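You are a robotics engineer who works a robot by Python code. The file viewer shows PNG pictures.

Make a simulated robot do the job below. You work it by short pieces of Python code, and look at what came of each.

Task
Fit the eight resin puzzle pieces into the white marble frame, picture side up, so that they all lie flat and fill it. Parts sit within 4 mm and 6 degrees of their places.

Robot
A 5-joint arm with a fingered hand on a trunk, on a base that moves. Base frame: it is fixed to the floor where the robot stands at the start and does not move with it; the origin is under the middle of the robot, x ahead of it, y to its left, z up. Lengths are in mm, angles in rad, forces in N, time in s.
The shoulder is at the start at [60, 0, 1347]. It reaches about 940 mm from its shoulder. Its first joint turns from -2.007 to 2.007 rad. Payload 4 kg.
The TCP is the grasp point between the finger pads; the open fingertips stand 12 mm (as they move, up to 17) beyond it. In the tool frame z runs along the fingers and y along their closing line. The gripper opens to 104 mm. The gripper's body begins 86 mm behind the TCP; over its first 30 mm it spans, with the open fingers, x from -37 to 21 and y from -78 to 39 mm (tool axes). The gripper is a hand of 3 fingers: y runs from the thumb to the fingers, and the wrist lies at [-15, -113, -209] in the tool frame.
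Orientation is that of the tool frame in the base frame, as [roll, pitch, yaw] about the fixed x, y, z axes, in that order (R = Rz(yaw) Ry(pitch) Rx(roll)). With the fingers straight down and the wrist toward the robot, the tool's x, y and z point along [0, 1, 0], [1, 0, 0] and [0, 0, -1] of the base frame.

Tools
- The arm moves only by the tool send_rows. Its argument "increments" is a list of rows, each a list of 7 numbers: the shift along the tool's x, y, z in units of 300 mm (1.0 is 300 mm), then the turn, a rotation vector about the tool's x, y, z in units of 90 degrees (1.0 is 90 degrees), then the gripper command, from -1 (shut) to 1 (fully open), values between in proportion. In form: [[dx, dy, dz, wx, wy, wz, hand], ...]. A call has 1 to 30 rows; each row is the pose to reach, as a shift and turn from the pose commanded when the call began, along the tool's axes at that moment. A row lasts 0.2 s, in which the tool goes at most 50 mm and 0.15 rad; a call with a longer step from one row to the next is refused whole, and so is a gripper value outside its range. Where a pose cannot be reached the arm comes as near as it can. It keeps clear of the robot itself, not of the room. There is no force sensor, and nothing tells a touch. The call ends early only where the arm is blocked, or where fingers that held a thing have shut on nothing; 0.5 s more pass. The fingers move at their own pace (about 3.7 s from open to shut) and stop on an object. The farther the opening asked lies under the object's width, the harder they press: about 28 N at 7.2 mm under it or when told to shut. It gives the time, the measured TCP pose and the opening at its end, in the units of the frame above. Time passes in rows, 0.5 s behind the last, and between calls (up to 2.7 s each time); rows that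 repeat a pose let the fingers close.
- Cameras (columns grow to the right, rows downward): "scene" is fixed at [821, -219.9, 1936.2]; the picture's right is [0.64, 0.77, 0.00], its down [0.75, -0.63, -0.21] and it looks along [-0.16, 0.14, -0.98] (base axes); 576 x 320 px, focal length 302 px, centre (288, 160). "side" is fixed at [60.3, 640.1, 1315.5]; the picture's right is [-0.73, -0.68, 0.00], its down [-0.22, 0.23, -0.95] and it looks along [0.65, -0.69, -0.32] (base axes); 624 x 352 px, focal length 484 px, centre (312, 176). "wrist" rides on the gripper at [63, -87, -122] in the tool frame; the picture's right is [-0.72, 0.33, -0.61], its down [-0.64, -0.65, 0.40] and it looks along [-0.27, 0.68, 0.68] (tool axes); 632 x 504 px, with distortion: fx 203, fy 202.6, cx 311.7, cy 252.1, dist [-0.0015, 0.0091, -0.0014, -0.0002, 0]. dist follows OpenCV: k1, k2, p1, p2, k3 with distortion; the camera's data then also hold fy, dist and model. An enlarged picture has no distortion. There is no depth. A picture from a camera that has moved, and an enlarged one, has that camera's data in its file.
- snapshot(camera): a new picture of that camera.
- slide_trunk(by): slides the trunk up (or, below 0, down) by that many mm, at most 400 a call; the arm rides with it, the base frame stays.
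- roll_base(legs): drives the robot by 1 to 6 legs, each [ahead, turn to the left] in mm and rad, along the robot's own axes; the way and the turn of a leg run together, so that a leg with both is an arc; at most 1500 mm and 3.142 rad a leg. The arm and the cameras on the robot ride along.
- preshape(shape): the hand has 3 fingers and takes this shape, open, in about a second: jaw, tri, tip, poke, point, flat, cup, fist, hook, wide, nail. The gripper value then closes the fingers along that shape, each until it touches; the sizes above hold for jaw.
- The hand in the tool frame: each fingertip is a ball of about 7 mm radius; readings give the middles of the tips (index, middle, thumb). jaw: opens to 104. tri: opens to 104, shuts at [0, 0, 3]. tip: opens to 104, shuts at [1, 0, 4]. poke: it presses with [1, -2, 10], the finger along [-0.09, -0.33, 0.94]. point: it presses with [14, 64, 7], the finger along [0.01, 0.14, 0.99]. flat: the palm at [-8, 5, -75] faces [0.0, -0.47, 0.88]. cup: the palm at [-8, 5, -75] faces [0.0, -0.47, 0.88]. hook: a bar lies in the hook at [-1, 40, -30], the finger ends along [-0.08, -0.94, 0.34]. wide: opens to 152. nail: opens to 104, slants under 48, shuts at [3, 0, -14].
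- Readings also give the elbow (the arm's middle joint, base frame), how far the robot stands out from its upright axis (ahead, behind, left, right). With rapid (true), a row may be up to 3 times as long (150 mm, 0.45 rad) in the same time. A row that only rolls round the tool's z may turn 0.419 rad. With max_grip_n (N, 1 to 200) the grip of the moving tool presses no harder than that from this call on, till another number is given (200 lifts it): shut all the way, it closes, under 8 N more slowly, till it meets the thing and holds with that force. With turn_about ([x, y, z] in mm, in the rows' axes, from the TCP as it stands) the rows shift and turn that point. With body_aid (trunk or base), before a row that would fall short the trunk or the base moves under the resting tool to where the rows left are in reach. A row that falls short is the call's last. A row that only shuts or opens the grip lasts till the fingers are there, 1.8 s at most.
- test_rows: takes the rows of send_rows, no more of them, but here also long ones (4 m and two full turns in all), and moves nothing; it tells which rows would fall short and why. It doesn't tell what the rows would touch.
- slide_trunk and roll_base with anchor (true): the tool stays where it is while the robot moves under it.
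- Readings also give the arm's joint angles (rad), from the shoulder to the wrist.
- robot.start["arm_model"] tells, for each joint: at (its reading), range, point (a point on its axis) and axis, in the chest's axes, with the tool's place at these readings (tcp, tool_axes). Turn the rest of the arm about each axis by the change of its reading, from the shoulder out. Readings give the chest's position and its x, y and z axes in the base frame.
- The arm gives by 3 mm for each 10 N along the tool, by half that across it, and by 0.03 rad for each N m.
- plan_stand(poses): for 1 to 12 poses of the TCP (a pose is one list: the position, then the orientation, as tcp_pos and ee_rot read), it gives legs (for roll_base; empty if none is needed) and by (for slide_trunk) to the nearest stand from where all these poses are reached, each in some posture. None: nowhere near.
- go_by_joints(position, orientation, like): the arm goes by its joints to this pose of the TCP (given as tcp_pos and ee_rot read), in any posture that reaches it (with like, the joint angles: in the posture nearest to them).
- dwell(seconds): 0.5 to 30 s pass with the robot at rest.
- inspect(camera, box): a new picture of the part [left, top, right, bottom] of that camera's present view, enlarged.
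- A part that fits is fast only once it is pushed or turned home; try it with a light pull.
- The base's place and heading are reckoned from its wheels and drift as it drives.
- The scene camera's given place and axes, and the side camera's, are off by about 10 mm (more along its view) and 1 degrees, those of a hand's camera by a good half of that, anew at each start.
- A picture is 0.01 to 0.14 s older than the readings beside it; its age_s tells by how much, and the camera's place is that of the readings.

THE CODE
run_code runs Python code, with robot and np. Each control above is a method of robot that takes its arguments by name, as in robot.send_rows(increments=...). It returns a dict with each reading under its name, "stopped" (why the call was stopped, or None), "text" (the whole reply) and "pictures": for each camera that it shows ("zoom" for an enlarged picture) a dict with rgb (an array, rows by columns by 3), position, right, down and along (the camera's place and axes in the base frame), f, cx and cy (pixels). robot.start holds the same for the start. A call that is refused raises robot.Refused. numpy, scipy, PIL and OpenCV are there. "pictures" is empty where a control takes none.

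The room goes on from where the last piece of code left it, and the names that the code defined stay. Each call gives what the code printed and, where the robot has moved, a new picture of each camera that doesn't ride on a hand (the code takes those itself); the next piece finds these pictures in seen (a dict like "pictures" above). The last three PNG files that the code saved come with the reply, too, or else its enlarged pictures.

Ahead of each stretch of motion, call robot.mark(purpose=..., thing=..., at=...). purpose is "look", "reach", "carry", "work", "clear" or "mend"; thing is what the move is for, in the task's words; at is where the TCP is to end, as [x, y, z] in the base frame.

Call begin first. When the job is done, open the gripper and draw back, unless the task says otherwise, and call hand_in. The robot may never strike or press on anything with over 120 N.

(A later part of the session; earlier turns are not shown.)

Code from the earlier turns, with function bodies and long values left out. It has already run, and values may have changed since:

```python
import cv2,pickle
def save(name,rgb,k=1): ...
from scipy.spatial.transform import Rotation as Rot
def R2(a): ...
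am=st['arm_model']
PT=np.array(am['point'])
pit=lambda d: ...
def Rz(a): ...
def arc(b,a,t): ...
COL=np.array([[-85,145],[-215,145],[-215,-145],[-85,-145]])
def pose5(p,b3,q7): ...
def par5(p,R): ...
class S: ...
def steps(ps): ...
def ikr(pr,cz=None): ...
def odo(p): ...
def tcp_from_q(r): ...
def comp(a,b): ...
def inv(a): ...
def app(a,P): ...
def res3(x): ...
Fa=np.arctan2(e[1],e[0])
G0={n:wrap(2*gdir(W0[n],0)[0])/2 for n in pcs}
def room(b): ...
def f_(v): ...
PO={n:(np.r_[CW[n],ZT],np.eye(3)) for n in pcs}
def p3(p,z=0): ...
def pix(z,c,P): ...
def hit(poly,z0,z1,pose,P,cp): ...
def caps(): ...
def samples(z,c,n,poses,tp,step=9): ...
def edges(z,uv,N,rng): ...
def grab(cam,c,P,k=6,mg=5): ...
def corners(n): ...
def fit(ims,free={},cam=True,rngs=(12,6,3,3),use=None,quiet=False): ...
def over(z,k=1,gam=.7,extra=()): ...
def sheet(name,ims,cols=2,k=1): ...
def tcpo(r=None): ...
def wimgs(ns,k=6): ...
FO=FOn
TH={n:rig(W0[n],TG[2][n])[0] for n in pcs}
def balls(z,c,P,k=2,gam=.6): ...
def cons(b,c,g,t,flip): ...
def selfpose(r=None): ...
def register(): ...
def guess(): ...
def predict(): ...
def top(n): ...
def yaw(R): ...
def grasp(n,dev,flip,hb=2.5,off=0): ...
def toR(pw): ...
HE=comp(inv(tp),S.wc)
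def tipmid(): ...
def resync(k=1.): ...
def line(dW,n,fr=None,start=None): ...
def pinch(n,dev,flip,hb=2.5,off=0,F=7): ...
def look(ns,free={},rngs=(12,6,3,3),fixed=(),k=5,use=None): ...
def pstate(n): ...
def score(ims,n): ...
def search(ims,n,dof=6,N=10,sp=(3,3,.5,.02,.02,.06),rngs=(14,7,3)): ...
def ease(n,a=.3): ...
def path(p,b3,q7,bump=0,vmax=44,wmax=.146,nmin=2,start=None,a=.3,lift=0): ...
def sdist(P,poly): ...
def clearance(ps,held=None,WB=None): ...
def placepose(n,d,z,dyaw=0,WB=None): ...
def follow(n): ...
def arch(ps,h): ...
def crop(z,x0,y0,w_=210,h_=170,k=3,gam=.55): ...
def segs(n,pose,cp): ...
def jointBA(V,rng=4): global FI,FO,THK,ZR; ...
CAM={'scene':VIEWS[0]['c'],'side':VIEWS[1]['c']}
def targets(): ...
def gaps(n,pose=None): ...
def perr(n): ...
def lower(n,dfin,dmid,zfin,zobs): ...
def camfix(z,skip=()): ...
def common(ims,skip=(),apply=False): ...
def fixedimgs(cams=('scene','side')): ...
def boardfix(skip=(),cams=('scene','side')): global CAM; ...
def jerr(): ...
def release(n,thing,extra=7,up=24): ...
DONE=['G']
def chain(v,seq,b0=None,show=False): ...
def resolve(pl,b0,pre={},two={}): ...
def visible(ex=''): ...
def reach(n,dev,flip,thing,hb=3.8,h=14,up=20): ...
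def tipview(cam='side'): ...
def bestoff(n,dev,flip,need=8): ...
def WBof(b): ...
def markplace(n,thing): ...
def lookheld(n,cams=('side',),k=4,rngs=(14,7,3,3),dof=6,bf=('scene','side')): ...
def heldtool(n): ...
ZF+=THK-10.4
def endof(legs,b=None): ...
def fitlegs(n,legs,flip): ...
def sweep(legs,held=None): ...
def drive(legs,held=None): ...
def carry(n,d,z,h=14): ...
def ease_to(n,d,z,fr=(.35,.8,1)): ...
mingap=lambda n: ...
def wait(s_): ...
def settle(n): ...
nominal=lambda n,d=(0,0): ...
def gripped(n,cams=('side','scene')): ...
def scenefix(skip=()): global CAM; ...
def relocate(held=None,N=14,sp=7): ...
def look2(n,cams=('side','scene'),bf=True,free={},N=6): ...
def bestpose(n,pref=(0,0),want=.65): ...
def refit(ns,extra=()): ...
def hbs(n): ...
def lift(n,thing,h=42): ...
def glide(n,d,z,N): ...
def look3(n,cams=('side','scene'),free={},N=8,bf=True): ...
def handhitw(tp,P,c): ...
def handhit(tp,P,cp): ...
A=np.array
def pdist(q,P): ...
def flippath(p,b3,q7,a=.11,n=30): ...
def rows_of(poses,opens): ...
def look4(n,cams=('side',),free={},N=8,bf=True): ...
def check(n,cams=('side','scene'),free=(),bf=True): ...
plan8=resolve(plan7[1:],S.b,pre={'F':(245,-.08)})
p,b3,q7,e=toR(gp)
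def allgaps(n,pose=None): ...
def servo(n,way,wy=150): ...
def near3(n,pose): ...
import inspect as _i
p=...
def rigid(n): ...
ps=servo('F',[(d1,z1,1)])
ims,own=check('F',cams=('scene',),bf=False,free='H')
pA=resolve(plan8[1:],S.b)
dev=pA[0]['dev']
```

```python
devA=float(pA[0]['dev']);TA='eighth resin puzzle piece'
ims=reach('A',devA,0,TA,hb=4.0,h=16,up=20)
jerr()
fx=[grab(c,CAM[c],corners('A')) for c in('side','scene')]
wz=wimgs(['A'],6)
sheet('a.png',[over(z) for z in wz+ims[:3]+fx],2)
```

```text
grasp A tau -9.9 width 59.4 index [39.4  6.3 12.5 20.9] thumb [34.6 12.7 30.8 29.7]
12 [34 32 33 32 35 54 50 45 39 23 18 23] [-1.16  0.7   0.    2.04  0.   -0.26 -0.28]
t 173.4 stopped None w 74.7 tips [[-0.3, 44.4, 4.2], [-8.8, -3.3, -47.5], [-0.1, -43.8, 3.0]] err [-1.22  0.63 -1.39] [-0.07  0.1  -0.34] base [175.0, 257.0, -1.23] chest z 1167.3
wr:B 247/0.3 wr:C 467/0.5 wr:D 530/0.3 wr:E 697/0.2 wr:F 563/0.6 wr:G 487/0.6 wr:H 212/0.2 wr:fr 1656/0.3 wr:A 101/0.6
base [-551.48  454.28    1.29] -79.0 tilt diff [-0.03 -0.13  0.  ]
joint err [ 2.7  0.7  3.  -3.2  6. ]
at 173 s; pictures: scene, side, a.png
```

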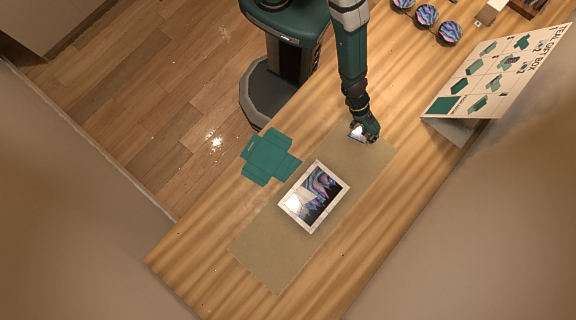

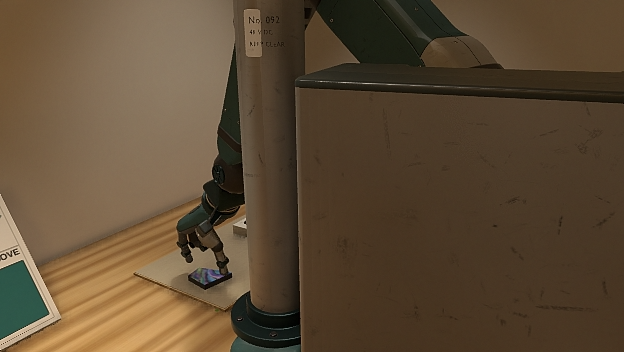

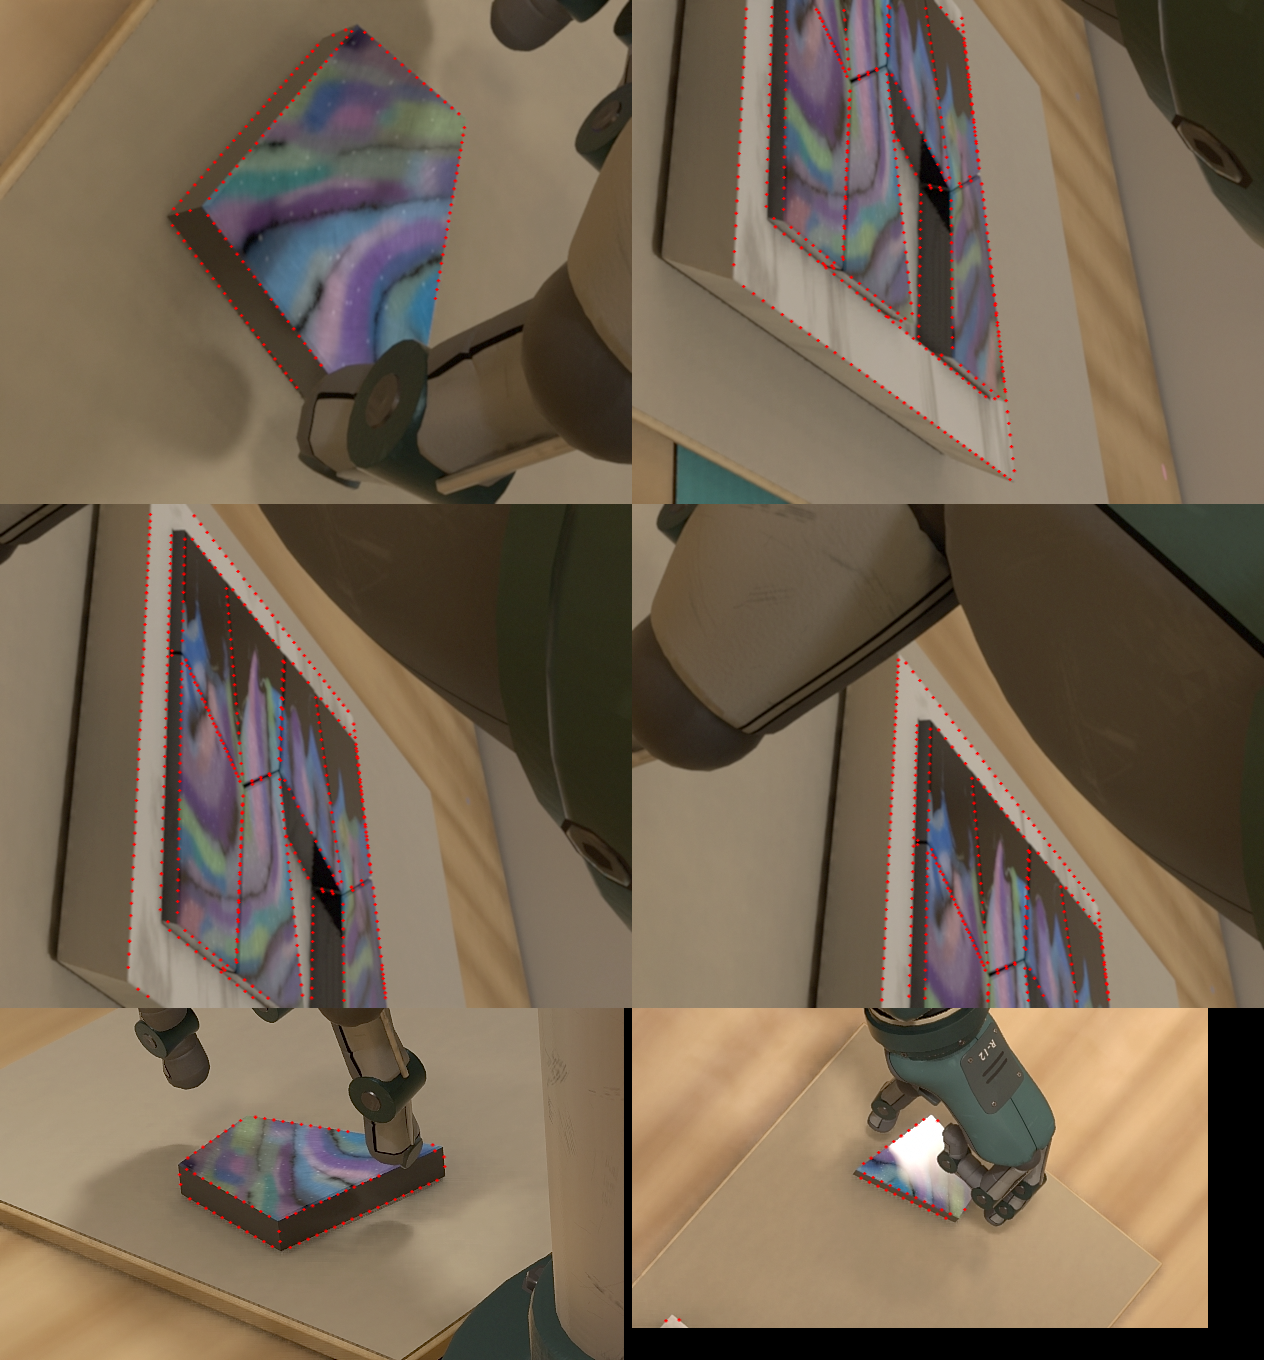

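```python
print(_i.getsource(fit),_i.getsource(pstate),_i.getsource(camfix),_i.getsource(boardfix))
w0=S.wc;a0=PO['A']
fit(ims+wz,{'A':3},rngs=(6,3,2));print(PO['A'][0],np.degrees(yaw(PO['A'][1])),S.wc[0]-w0[0]);register()
print('tips in A',app(comp(inv(PO['A']),comp(S.wc,inv(HE))),S.last['fingertips'])[[0,2]])
w1=S.wc;a1=PO['A']
fit(wz,{},rngs=(4,3,2),use=['A']);print(S.wc[0]-w1[0],np.degrees(Rot.from_matrix(S.wc[1]@w1[1].T).as_rotvec()))
print('tips in A',app(comp(inv(PO['A']),comp(S.wc,inv(HE))),S.last['fingertips'])[[0,2]])
S.wc=w1
save('a.png',over(wz[0]))
```

```text
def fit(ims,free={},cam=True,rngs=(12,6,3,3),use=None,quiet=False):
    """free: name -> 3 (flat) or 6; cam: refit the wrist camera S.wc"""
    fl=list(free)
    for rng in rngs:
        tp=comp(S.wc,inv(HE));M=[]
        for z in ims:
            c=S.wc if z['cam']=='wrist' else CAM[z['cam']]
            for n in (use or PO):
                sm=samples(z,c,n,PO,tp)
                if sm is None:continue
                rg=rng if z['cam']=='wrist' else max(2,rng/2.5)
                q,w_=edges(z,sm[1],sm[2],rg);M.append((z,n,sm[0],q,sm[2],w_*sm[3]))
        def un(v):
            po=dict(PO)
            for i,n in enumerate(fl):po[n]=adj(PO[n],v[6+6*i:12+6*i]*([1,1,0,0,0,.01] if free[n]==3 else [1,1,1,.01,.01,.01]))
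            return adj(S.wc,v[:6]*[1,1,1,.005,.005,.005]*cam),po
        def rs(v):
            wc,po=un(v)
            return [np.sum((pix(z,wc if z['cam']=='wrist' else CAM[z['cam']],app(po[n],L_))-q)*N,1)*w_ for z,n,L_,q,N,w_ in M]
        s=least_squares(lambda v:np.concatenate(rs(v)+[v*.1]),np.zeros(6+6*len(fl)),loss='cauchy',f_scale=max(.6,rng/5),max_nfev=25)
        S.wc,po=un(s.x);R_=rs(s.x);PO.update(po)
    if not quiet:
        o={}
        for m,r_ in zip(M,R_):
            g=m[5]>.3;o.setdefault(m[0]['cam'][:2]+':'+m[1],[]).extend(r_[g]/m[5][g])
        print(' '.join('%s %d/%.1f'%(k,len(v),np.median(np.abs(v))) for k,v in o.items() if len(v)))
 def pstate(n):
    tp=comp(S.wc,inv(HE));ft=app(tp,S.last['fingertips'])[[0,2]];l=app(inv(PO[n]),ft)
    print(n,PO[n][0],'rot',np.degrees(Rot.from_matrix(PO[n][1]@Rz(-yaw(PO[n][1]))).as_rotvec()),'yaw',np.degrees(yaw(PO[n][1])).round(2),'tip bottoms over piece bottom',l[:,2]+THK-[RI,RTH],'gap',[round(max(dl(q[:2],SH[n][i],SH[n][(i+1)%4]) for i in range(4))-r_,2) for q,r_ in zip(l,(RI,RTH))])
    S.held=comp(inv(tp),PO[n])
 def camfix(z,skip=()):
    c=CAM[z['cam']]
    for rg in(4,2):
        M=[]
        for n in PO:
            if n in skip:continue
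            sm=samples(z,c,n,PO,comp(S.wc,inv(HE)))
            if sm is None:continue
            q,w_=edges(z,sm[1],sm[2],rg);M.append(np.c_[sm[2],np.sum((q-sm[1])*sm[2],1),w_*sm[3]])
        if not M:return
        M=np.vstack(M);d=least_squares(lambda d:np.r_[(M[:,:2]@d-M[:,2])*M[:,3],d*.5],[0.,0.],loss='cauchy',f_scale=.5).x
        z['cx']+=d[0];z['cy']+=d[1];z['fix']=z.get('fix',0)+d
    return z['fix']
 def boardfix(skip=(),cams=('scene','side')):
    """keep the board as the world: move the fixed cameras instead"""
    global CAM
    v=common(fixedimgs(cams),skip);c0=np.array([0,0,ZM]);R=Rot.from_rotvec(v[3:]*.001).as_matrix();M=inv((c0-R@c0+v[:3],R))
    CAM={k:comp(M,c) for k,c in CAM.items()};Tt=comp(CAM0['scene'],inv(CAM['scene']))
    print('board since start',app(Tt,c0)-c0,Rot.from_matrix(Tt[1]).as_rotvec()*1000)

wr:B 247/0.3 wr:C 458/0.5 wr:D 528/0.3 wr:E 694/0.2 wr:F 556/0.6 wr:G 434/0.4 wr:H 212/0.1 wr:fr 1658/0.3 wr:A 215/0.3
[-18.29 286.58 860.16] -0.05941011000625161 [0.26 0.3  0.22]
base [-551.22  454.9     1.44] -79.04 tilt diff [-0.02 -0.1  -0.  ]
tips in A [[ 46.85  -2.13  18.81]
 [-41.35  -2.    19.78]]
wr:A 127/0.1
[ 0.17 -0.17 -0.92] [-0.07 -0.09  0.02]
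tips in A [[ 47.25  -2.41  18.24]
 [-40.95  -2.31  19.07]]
at 173 s; pictures: a.png
```

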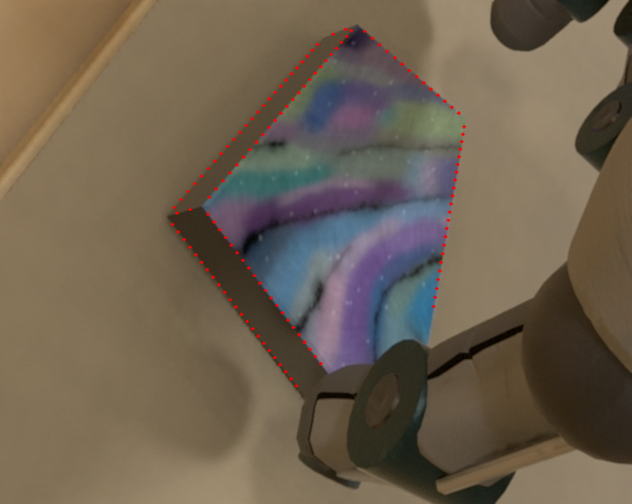

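```python
pinch('A',devA,0,4.2,0)
own=gripped('A',('side',))
sc=grab('scene',CAM['scene'],corners('A'))
sheet('a.png',[over(z) for z in own+[sc]]+[own[1]['rgb']],2)
```

```text
grasp A tau -9.8 width 59.4 index [39.4  6.3 12.5 20.9] thumb [34.6 12.7 30.8 29.7]
move [ -0.33   2.13 -18.2 ] rot [-0.1   0.12  0.33]
t 175.9 stopped None w 54.5 tips [[-0.2, 33.9, 4.4], [-9.2, -3.8, -50.3], [-0.9, -35.4, 3.2]] err [-2.13  0.58 -2.49] [ 0.03  0.32 -0.6 ] base [175.0, 257.0, -1.23] chest z 1167.3
pic shift None
scores [0.54 0.54 0.54 0.54 0.54 0.54]
wr:A 107/0.2 si:A 12/1.4
A [-18.2  286.63 860.16] rot [ 0.  0. -0.] yaw 0.11 tip bottoms over piece bottom [1.71 1.67] gap [np.float64(-3.78), np.float64(-0.67)]
wr:B 252/0.3 wr:C 452/0.2 wr:D 509/0.4 wr:E 707/0.2 wr:F 572/0.6 wr:G 427/0.3 wr:H 206/0.2 wr:fr 1268/0.3 wr:A 109/0.3 si:A 27/0.9
base [-551.76  455.42   -0.68] -79.1 tilt diff [-0.09 -0.01 -0.  ]
A [-18.93 287.27 861.19] rot [0.07 0.17 0.  ] yaw 0.12 tip bottoms over piece bottom [0.87 0.63] gap [np.float64(-3.18), np.float64(-1.44)]
at 176 s; pictures: scene, side, a.png
```

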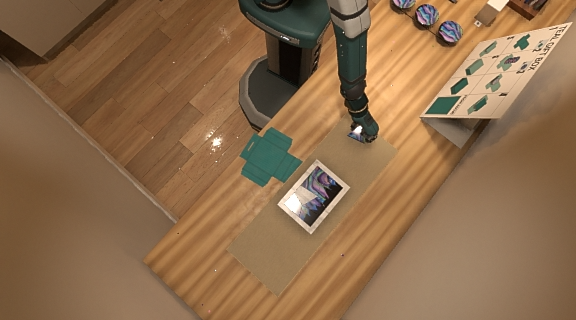

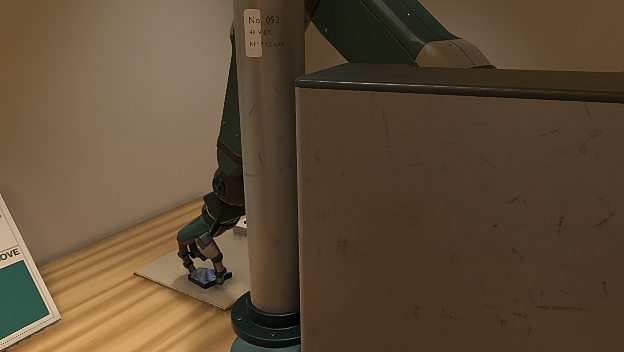

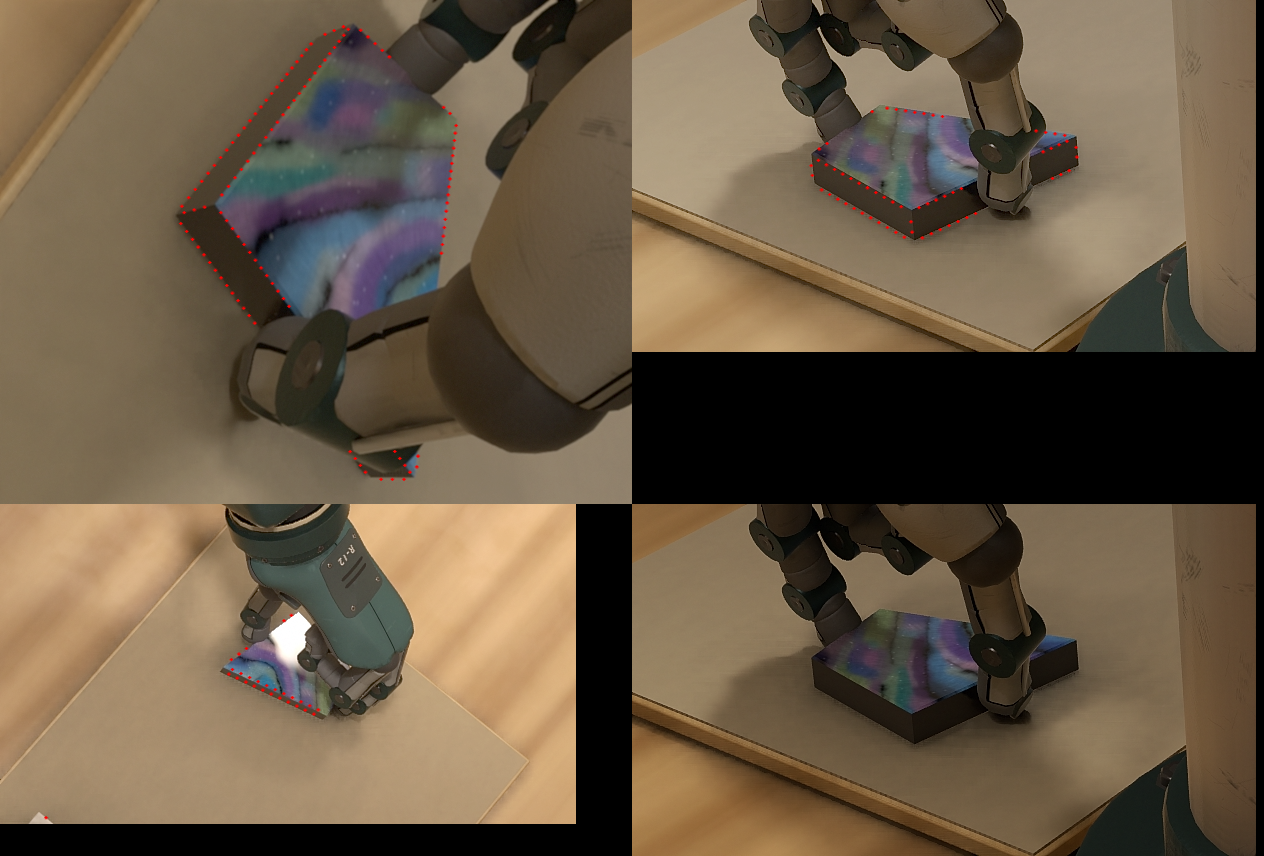

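```python
ims=wimgs(visible('A'),4);wz=wimgs(['A'],6)
PO['A']=(A([-18.2,286.63,860.16]),Rz(np.radians(.11)))
for dz in(-1.2,-.6,0,.6,1.2):
    PO['A']=(A([-18.2,286.63,860.16+dz]),Rz(np.radians(.11)))
    fit(wz,{'A':3},cam=False,rngs=(10,5,3,2),use=['A']);pstate('A')
PO['A']=(A([-18.2,286.63,860.16]),Rz(np.radians(.11)))
fit(wz,{'A':6},cam=False,rngs=(10,5,3,2,2,2),use=['A']);pstate('A')
sd=own[1]['rgb']
sheet('a.png',[cv2.resize((255*(x/255.)**.6).astype(np.uint8),None,fx=3,fy=3,interpolation=cv2.INTER_CUBIC) for x in (fx[0]['rgb'][60:352,120:500],sd[60:352,120:500])],1)
print({k:(fx[0][k],own[1][k]) for k in('cx','cy','f')})
```

```text
wr:A 80/0.1
A [-17.5  286.1  858.96] rot [0. 0. 0.] yaw 0.15 tip bottoms over piece bottom [2.99 2.96] gap [np.float64(-4.47), np.float64(0.21)]
wr:A 104/0.2
A [-17.88 286.4  859.56] rot [0. 0. 0.] yaw 0.11 tip bottoms over piece bottom [2.39 2.36] gap [np.float64(-4.13), np.float64(-0.22)]
wr:A 108/0.2
A [-18.23 286.7  860.16] rot [ 0.  0. -0.] yaw 0.12 tip bottoms over piece bottom [1.79 1.76] gap [np.float64(-3.82), np.float64(-0.63)]
wr:A 108/0.1
A [-18.62 287.04 860.76] rot [ 0.  0. -0.] yaw 0.13 tip bottoms over piece bottom [1.19 1.16] gap [np.float64(-3.48), np.float64(-1.08)]
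wr:A 107/0.3
A [-19.04 287.37 861.36] rot [ 0.  0. -0.] yaw 0.14 tip bottoms over piece bottom [0.59 0.56] gap [np.float64(-3.1), np.float64(-1.56)]
wr:A 108/0.1
A [-18.42 286.9  860.53] rot [-0.07 -0.19  0.  ] yaw 0.18 tip bottoms over piece bottom [1.3 1.5] gap [np.float64(-3.66), np.float64(-0.85)]
{'cx': (922.5, 924.3), 'cy': (-440.7, -440.7), 'f': (2899.7, 2899.7)}
at 176 s; pictures: a.png
```

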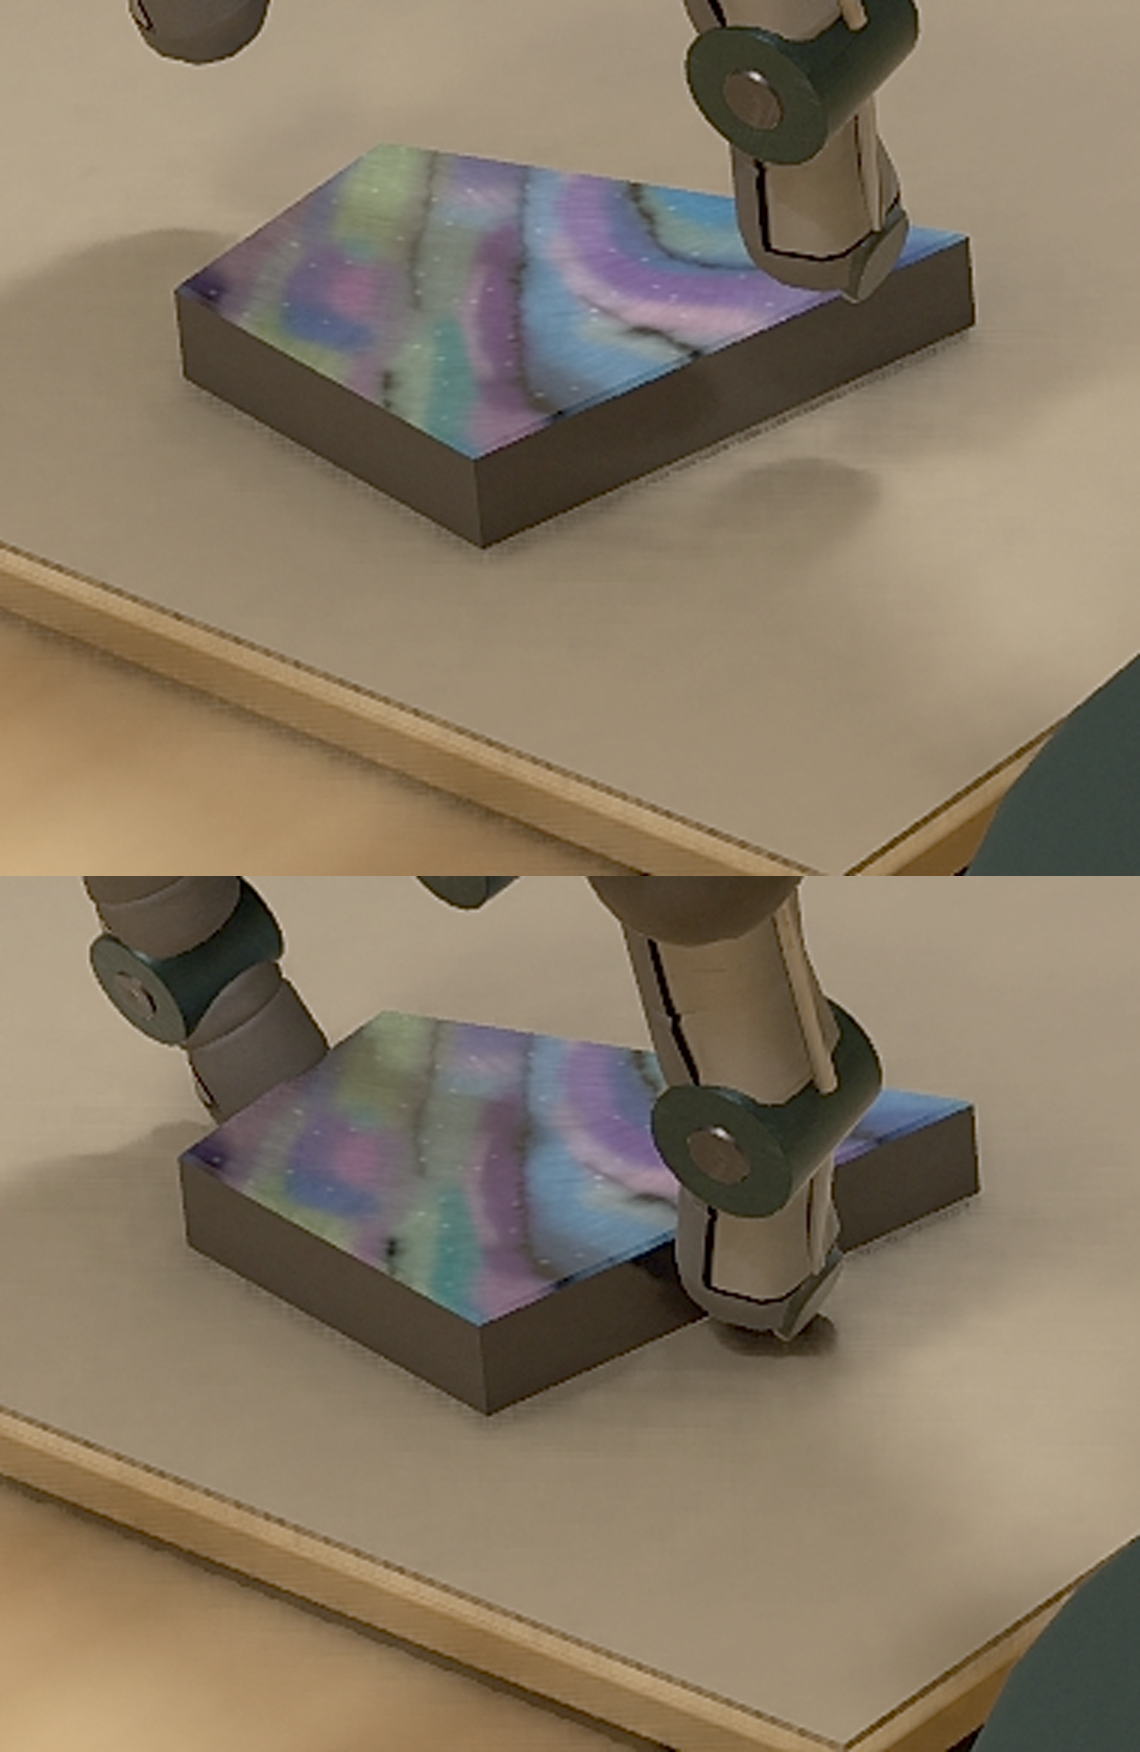

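```python
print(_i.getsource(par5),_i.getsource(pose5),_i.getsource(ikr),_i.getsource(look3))
lift('A',TA,52)
follow('A');h0=S.held
ims=wimgs(visible('A'),4);fit(ims,use=[m for m in PO if m!='A']);PO['A']=comp(comp(S.wc,inv(HE)),S.held)
wz=wimgs(['A'],6);fx=[grab(c,CAM[c],corners('A')) for c in('side','scene')]
search(wz+fx,'A',6,N=6,sp=(.4,.4,.4,.012,.012,.012),rngs=(7,4,3));register();pstate('A')
print('slip in hand',S.held[0]-h0[0],np.degrees(Rot.from_matrix(S.held[1]@h0[1].T).as_rotvec()))
sheet('a.png',[over(z) for z in wz+fx]+[fx[0]['rgb']],2)
```

```text
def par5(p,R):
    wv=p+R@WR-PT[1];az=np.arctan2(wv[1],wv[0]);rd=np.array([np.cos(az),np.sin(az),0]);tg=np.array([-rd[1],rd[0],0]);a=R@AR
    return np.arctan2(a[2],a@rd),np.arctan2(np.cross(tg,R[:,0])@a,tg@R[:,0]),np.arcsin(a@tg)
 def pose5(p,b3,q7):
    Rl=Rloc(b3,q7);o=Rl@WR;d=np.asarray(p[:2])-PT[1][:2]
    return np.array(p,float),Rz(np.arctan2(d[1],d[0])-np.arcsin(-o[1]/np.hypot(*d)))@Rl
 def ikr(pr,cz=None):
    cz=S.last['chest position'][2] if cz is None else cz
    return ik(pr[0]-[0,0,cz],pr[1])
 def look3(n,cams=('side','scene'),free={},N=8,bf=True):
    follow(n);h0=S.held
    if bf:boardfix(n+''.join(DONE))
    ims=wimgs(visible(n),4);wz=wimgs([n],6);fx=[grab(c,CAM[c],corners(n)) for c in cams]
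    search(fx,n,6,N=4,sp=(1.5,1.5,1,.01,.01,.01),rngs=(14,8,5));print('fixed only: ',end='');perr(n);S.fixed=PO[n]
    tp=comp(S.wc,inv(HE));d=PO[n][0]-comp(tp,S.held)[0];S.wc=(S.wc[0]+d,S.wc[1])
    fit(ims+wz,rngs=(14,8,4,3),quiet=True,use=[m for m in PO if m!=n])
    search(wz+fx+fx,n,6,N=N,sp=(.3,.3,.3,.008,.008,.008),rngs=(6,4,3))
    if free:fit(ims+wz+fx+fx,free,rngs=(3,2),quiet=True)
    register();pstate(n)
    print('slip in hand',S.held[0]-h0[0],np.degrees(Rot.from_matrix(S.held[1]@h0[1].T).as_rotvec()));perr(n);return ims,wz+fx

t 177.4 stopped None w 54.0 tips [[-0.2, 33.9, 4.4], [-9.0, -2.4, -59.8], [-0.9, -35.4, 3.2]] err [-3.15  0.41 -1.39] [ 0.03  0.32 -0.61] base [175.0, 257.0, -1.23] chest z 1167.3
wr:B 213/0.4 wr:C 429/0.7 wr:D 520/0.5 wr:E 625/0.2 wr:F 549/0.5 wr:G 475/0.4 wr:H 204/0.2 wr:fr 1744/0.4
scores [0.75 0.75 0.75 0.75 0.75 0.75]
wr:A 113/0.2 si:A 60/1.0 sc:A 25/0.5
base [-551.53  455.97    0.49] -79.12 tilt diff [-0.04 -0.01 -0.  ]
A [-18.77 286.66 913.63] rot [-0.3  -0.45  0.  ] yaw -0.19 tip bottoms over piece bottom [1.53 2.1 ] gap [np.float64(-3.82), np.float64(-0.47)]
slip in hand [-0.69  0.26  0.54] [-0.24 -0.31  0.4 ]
at 177 s; pictures: scene, side, a.png
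```

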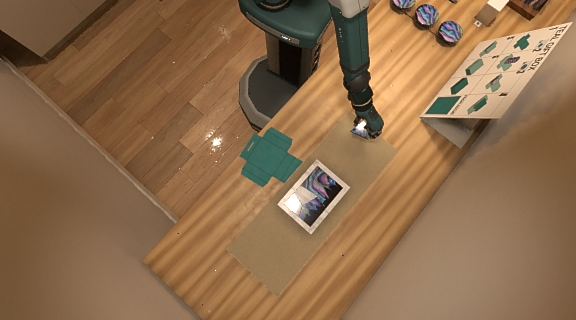

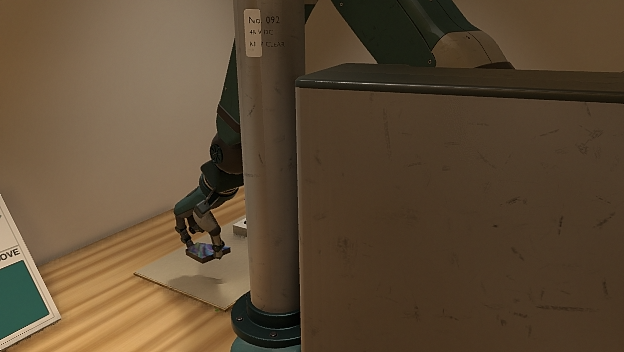

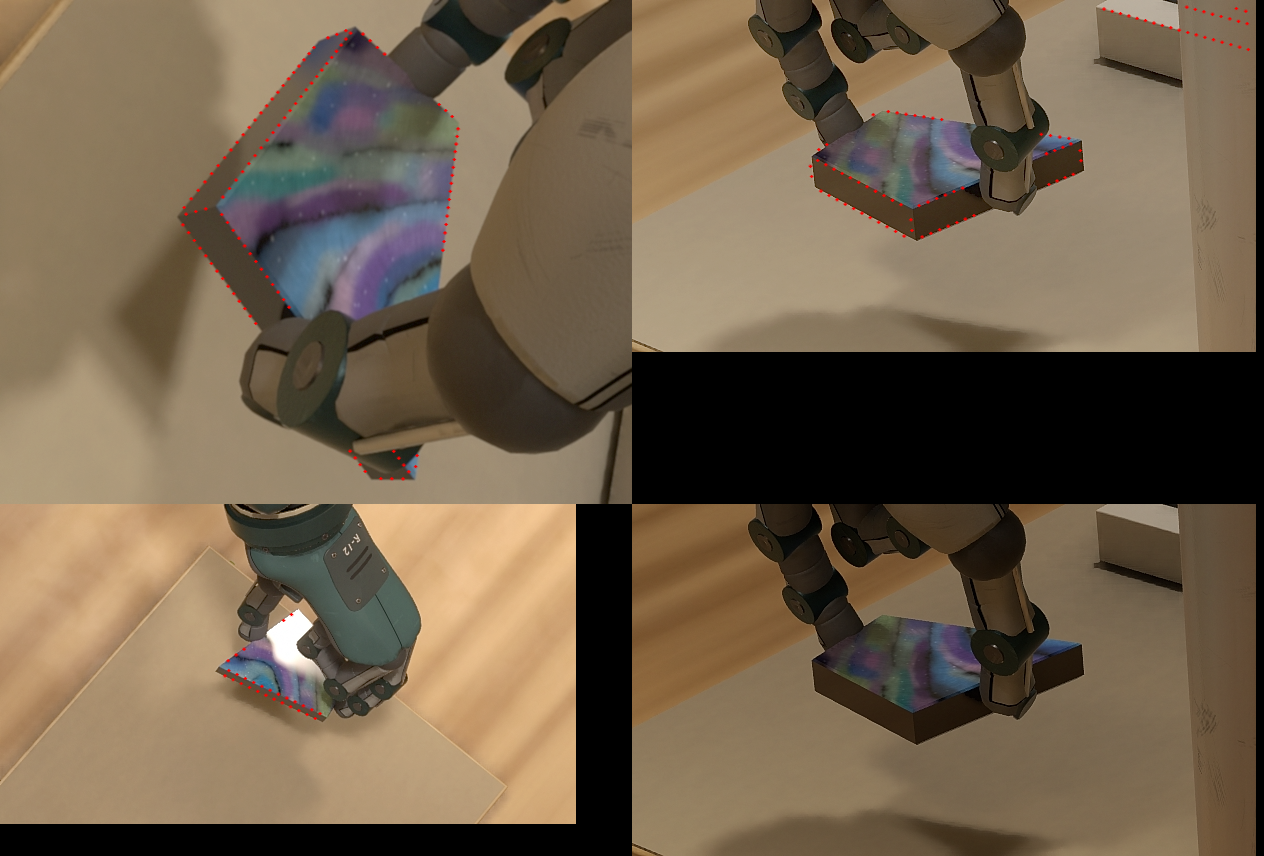

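```python
legs=fitlegs('A',[[242,float(pA[0]['leg'][1])]],1)
sweep(legs,'A');WBn=WBof(endof(legs))
p,b3,q7=placepose('A',A([-1.,-1.]),ZF+24,WB=WBn);print(p,b3,q7,par5(*S.cmd))
ps=flippath(p,b3,q7);print(steps(ps),clearance(arch(ps,8),'A',WBn))
print(np.array([ikr(x)[0] for x in ps[::3]+ps[-1:]]))
print([np.round(app(WBn,x[0])).tolist() for x in ps[::3]])
print([round(np.degrees(np.arccos(comp(comp(WBn,x),S.held)[1][2,2])),1) for x in ps[::3]])
print([(j['range']) for j in robot.start['arm_model']['joints']] if 'joints' in robot.start['arm_model'] else robot.start['arm_model'])
```

```text
Traceback (most recent call last):
  File "code131", line 2, in <module>
    legs=fitlegs('A',[[242,float(pA[0]['leg'][1])]],1)
  File "code55", line 12, in fitlegs
    b=endof(legs);print('legs',legs,'end',b*[1,1,57.3],'q',ikr(comp(inv(WBof(b)),tl))[0]);return legs
                                                           ~~~^^^^^^^^^^^^^^^^^^^^^^^
  File "code18", line 3, in ikr
    return ik(pr[0]-[0,0,cz],pr[1])
  File "code11", line 20, in ik
    q=np.zeros(7);q[0]=-az;q[1]=AT[1]-(b1-a1);q[3]=AT[3]-((b2-b1)-(a2-a1));q[5]=AT[5]-((b3-b2)-(a3-a2))
                                       ~~^~~
ValueError: setting an array element with a sequence. The requested array has an inhomogeneous shape after 2 dimensions. The detected shape was (2, 3) + inhomogeneous part.
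at 177 s; pictures: none, as the robot has not moved
```

```python
import linecache
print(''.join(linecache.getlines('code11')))
import types,dis
used={}
for k_,f_ in list(globals().items()):
    if isinstance(f_,types.FunctionType) and f_.__code__.co_filename.startswith('code'):
        st_=[f_.__code__]
        while st_:
            c_=st_.pop();st_+=[x for x in c_.co_consts if isinstance(x,types.CodeType)]
            for i_ in dis.get_instructions(c_):
                if i_.opname=='LOAD_GLOBAL' and i_.argval in globals() and not callable(globals()[i_.argval]):used.setdefault(i_.argval,set()).add(k_)
print({k:sorted(v)[:4] for k,v in used.items()})
```

```text
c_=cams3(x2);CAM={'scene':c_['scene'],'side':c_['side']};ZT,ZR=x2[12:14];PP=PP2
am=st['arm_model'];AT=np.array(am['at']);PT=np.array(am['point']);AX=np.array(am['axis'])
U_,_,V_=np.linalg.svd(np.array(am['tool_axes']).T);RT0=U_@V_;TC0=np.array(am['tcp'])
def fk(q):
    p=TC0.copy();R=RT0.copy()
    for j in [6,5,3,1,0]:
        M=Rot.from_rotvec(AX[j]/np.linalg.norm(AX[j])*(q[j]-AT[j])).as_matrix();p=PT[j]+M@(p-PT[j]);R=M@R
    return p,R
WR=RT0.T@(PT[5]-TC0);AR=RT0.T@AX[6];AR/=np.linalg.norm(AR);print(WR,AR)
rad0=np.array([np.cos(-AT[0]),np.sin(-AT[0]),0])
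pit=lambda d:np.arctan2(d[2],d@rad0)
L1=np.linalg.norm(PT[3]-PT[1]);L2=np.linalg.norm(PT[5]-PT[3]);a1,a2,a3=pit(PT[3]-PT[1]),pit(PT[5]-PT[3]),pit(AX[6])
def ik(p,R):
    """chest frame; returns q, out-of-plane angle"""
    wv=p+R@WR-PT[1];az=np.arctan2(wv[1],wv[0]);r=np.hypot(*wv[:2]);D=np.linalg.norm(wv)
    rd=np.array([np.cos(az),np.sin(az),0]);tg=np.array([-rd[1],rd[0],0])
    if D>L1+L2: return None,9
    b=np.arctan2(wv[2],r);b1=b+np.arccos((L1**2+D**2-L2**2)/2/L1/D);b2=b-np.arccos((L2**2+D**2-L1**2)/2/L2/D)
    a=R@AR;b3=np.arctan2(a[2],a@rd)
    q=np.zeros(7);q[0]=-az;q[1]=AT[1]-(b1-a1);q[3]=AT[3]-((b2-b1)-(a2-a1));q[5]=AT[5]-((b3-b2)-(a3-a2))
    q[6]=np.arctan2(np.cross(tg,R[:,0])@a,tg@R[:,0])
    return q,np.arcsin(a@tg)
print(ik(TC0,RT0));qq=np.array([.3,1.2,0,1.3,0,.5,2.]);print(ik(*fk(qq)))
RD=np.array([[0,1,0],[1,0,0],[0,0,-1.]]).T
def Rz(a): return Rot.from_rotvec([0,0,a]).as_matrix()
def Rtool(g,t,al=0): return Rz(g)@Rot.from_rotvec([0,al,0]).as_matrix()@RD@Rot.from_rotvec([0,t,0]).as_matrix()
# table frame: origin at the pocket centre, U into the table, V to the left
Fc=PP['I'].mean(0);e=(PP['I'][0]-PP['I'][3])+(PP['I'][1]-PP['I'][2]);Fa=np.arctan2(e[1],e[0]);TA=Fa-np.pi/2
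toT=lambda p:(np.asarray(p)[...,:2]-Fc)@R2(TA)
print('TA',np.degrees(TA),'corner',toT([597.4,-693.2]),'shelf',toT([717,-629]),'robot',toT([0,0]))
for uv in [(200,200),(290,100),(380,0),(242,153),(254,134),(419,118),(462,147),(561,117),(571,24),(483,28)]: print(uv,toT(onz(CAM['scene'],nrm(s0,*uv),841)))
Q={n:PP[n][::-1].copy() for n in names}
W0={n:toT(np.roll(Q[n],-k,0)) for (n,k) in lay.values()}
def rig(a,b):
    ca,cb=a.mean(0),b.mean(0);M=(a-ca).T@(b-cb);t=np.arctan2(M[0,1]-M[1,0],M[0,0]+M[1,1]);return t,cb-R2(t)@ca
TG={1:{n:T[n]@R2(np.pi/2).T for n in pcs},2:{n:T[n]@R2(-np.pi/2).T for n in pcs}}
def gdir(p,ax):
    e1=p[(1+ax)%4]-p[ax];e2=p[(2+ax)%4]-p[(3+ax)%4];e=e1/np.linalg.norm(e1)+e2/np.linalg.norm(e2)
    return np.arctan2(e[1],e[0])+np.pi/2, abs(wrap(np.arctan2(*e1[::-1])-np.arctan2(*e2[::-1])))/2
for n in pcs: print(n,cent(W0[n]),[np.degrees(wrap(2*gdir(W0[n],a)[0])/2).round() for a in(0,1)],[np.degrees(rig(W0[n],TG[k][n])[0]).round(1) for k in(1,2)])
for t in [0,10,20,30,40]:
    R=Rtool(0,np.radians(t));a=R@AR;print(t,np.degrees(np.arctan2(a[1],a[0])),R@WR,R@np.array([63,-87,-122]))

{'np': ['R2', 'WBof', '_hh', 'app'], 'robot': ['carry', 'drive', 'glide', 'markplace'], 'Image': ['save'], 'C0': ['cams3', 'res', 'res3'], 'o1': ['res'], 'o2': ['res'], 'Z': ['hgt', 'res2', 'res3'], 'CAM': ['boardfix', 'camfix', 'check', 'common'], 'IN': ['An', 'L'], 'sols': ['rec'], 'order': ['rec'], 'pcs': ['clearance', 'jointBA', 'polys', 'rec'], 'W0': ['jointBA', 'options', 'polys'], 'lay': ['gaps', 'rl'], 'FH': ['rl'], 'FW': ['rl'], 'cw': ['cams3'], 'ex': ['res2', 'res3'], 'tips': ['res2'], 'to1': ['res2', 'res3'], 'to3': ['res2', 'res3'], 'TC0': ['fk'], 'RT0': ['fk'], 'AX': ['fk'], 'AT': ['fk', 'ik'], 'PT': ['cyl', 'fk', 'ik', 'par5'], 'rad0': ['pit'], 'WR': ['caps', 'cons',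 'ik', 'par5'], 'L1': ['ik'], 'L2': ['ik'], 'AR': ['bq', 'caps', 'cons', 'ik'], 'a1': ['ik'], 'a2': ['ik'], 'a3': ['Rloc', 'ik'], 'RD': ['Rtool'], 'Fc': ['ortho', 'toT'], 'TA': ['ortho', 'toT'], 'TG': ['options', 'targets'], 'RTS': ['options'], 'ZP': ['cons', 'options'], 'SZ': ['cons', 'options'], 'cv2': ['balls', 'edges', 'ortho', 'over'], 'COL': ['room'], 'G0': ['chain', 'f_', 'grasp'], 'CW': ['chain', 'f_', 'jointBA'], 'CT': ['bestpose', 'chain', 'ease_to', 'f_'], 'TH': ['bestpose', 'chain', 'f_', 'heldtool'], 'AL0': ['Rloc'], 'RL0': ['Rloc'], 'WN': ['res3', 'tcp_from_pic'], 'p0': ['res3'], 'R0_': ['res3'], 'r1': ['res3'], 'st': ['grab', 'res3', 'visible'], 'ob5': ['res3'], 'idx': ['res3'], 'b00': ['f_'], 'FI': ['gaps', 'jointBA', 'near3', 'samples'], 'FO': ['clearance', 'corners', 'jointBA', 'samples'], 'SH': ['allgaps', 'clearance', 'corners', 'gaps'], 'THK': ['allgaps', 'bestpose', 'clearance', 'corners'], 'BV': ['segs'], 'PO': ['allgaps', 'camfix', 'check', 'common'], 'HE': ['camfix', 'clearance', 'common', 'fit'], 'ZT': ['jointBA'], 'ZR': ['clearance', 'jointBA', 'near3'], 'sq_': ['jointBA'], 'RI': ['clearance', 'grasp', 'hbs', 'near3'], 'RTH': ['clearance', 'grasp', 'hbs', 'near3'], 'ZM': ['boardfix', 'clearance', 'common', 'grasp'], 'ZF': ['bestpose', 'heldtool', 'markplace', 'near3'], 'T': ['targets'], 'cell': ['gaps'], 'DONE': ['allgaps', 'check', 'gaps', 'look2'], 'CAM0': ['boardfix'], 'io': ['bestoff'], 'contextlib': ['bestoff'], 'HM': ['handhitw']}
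at 177 s; pictures: none, as the robot has not moved
```

```python
a1=pit(PT[3]-PT[1]);TA=Fa-np.pi/2;NAME_A='eighth resin puzzle piece';print(np.degrees(TA));jerr()
legs=fitlegs('A',[[242,float(pA[0]['leg'][1])]],1)
sweep(legs,'A');WBn=WBof(endof(legs))
p,b3,q7=placepose('A',A([-1.,-1.]),ZF+24,WB=WBn);print(p,b3,q7,par5(*S.cmd))
ps=flippath(p,b3,q7);print(steps(ps),clearance(arch(ps,8),'A',WBn))
print(np.array([ikr(x)[0] for x in ps[::3]+ps[-1:]]))
print([np.round(app(WBn,x[0])).tolist() for x in ps[::3]])
print([round(np.degrees(np.arccos(comp(comp(WBn,x),S.held)[1][2,2])),1) for x in ps[::3]])
print(am['range'])
print(robot.test_rows(increments=rows_of(ps,[0]*len(ps)))['text'])
```

```text
9.882505424816832
joint err [ 0.4 -1.4  6.2 -4.3 10.2]
legs [[252.37528687896958, -0.10662149620183484]] end [-517.2   206.06  -85.24] q [-1.16  1.12  0.    1.11  0.    1.57  2.87]
room 4.0 hand clear 27 tcp [[-10.0, 228.0], [-3.0, 105.0], [-2.0, -17.0], [-2.0, -17.0]]
place: tilt, yaw left over [ 0.12 -0.04 -0.01] q [-1.16  1.08  0.    1.12  0.    1.59  2.87]
[269.22 466.4  902.02] -2.227031819857851 2.871092631036842 (np.float64(-0.9056090515649508), np.float64(-0.2821623410317643), np.float64(9.425022860466318e-05))
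ease 0.2173915078484533
(np.float64(1.4271328677068744), 0.14599101590276228) [28 29 28 28 26 24 22 20 17 16 14 12 11 10 10 10 10  9  9 10 10 10 11 12 13 14 14 14 14 14]
[[-1.17  0.61  0.    2.05  0.   -0.19 -0.27]
 [-1.16  0.62  0.    2.02  0.   -0.09 -0.13]
 [-1.13  0.64  0.    1.94  0.    0.1   0.19]
 [-1.11  0.67  0.    1.85  0.    0.32  0.58]
 [-1.09  0.71  0.    1.76  0.    0.53  0.97]
 [-1.09  0.76  0.    1.67  0.    0.74  1.37]
 [-1.1   0.81  0.    1.57  0.    0.96  1.78]
 [-1.12  0.89  0.    1.43  0.    1.19  2.2 ]
 [-1.14  0.99  0.    1.27  0.    1.42  2.6 ]
 [-1.16  1.07  0.    1.15  0.    1.56  2.83]
 [-1.16  1.08  0.    1.12  0.    1.59  2.87]]
[[-2.0, -17.0, 917.0], [-3.0, -18.0, 916.0], [-6.0, -18.0, 915.0], [-10.0, -19.0, 913.0], [-13.0, -20.0, 911.0], [-17.0, -21.0, 909.0], [-20.0, -22.0, 907.0], [-24.0, -22.0, 906.0], [-28.0, -23.0, 904.0], [-30.0, -23.0, 903.0]]
[np.float64(0.3), np.float64(5.8), np.float64(17.6), np.float64(28.7), np.float64(35.7), np.float64(37.5), np.float64(33.6), np.float64(24.2), np.float64(10.9), np.float64(1.9)]
[[-1.95477, 1.95477], [-0.31416, 2.70526], [0.0, 0.0], [0.03491, 2.56563], [0.0, 0.0], [-2.00713, 2.00713], [-3.00197, 3.00197]]
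every row is in reach
fingertips at the last pose, as now bent (base frame): [[671.0, 157.0, 895.0], [708.0, 161.0, 959.0], [739.0, 167.0, 897.0]]
at 177 s; pictures: scene, side
```

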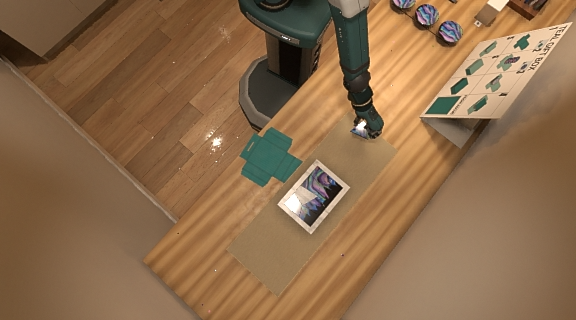

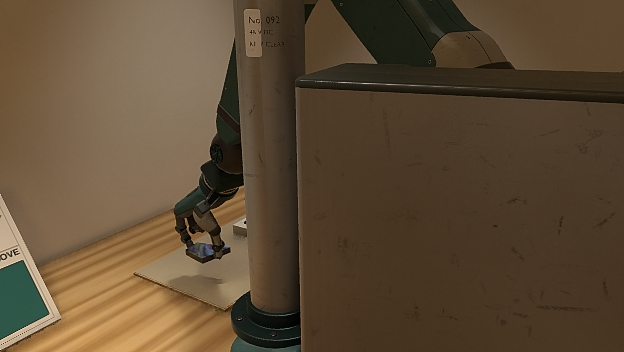

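```python
drive(legs,'A')
relocate('A')
ims,own=look4('A',('side','scene'),N=6,bf=True)
sheet('a.png',[over(z) for z in own]+[over(ims[0])],2)
```

```text
room 4.0 hand clear 27 tcp [[-10.0, 228.0], [-3.0, 105.0], [-2.0, -17.0], [-2.0, -17.0]]
t 179.2 stopped None w 54.0 tips [[-0.2, 33.9, 4.4], [-9.0, -2.4, -59.8], [-0.9, -35.4, 3.2]] err [-0.26  0.4  -1.69] [ 0.02  0.27 -0.49] base [244.1, 25.7, -1.345] chest z 1166.7
odometry vs plan [-0.8  10.85 -0.48]
relocate [0.82 0.82 0.82 0.82 0.82 0.82 0.82 0.82 0.82 0.5  0.5  0.47 0.38 0.25] [-1.17 -6.04  0.52]
base [-519.76  209.54    0.49] -85.56 tilt diff [-0.  0. -0.]
board shift mm, turn mrad [ 0.11 -0.02 -0.02  0.06 -0.76  0.57] 0.12
board since start [0.41 0.01 0.01] [-0.   -0.77 -8.64]
wr:D 536/0.5 wr:G 147/0.5 wr:fr 1162/0.4 wr:B 21/2.0 wr:C 404/0.6 wr:F 191/0.4 wr:H 404/0.4 wr:E 514/0.8
rigid: A off target [18.35  1.39] yaw -179.74 bottom over floor [36.87 36.77 36.49 36.57] gaps {'near': [84.11, 84.02], 'G': [57.18, 56.52], 'F': [36.32, 36.28], 'D': [44.88, 45.54]}
scores [0.73 0.73 0.73 0.73 0.73 0.73]
wr:A 103/0.2 si:A 80/0.4 sc:A 36/0.4
base [-519.79  209.32    0.72] -85.56 tilt diff [ 0.15  0.12 -0.  ]
A [ -9.04 -18.45 913.2 ] rot [-0.29 -0.23  0.  ] yaw -6.61 tip bottoms over piece bottom [1.16 1.68] gap [np.float64(-3.65), np.float64(-0.73)]
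slip in hand [ 0.22 -0.21 -0.44] [ 0.03 -0.12 -0.02]
A off target [18.18  1.7 ] yaw -179.72 bottom over floor [37.28 37.11 36.84 37.05] gaps {'near': [83.93, 83.83], 'G': [57.42, 56.73], 'F': [36.6, 36.53], 'D': [44.58, 45.22]}
at 179 s; pictures: scene, side, a.png
```

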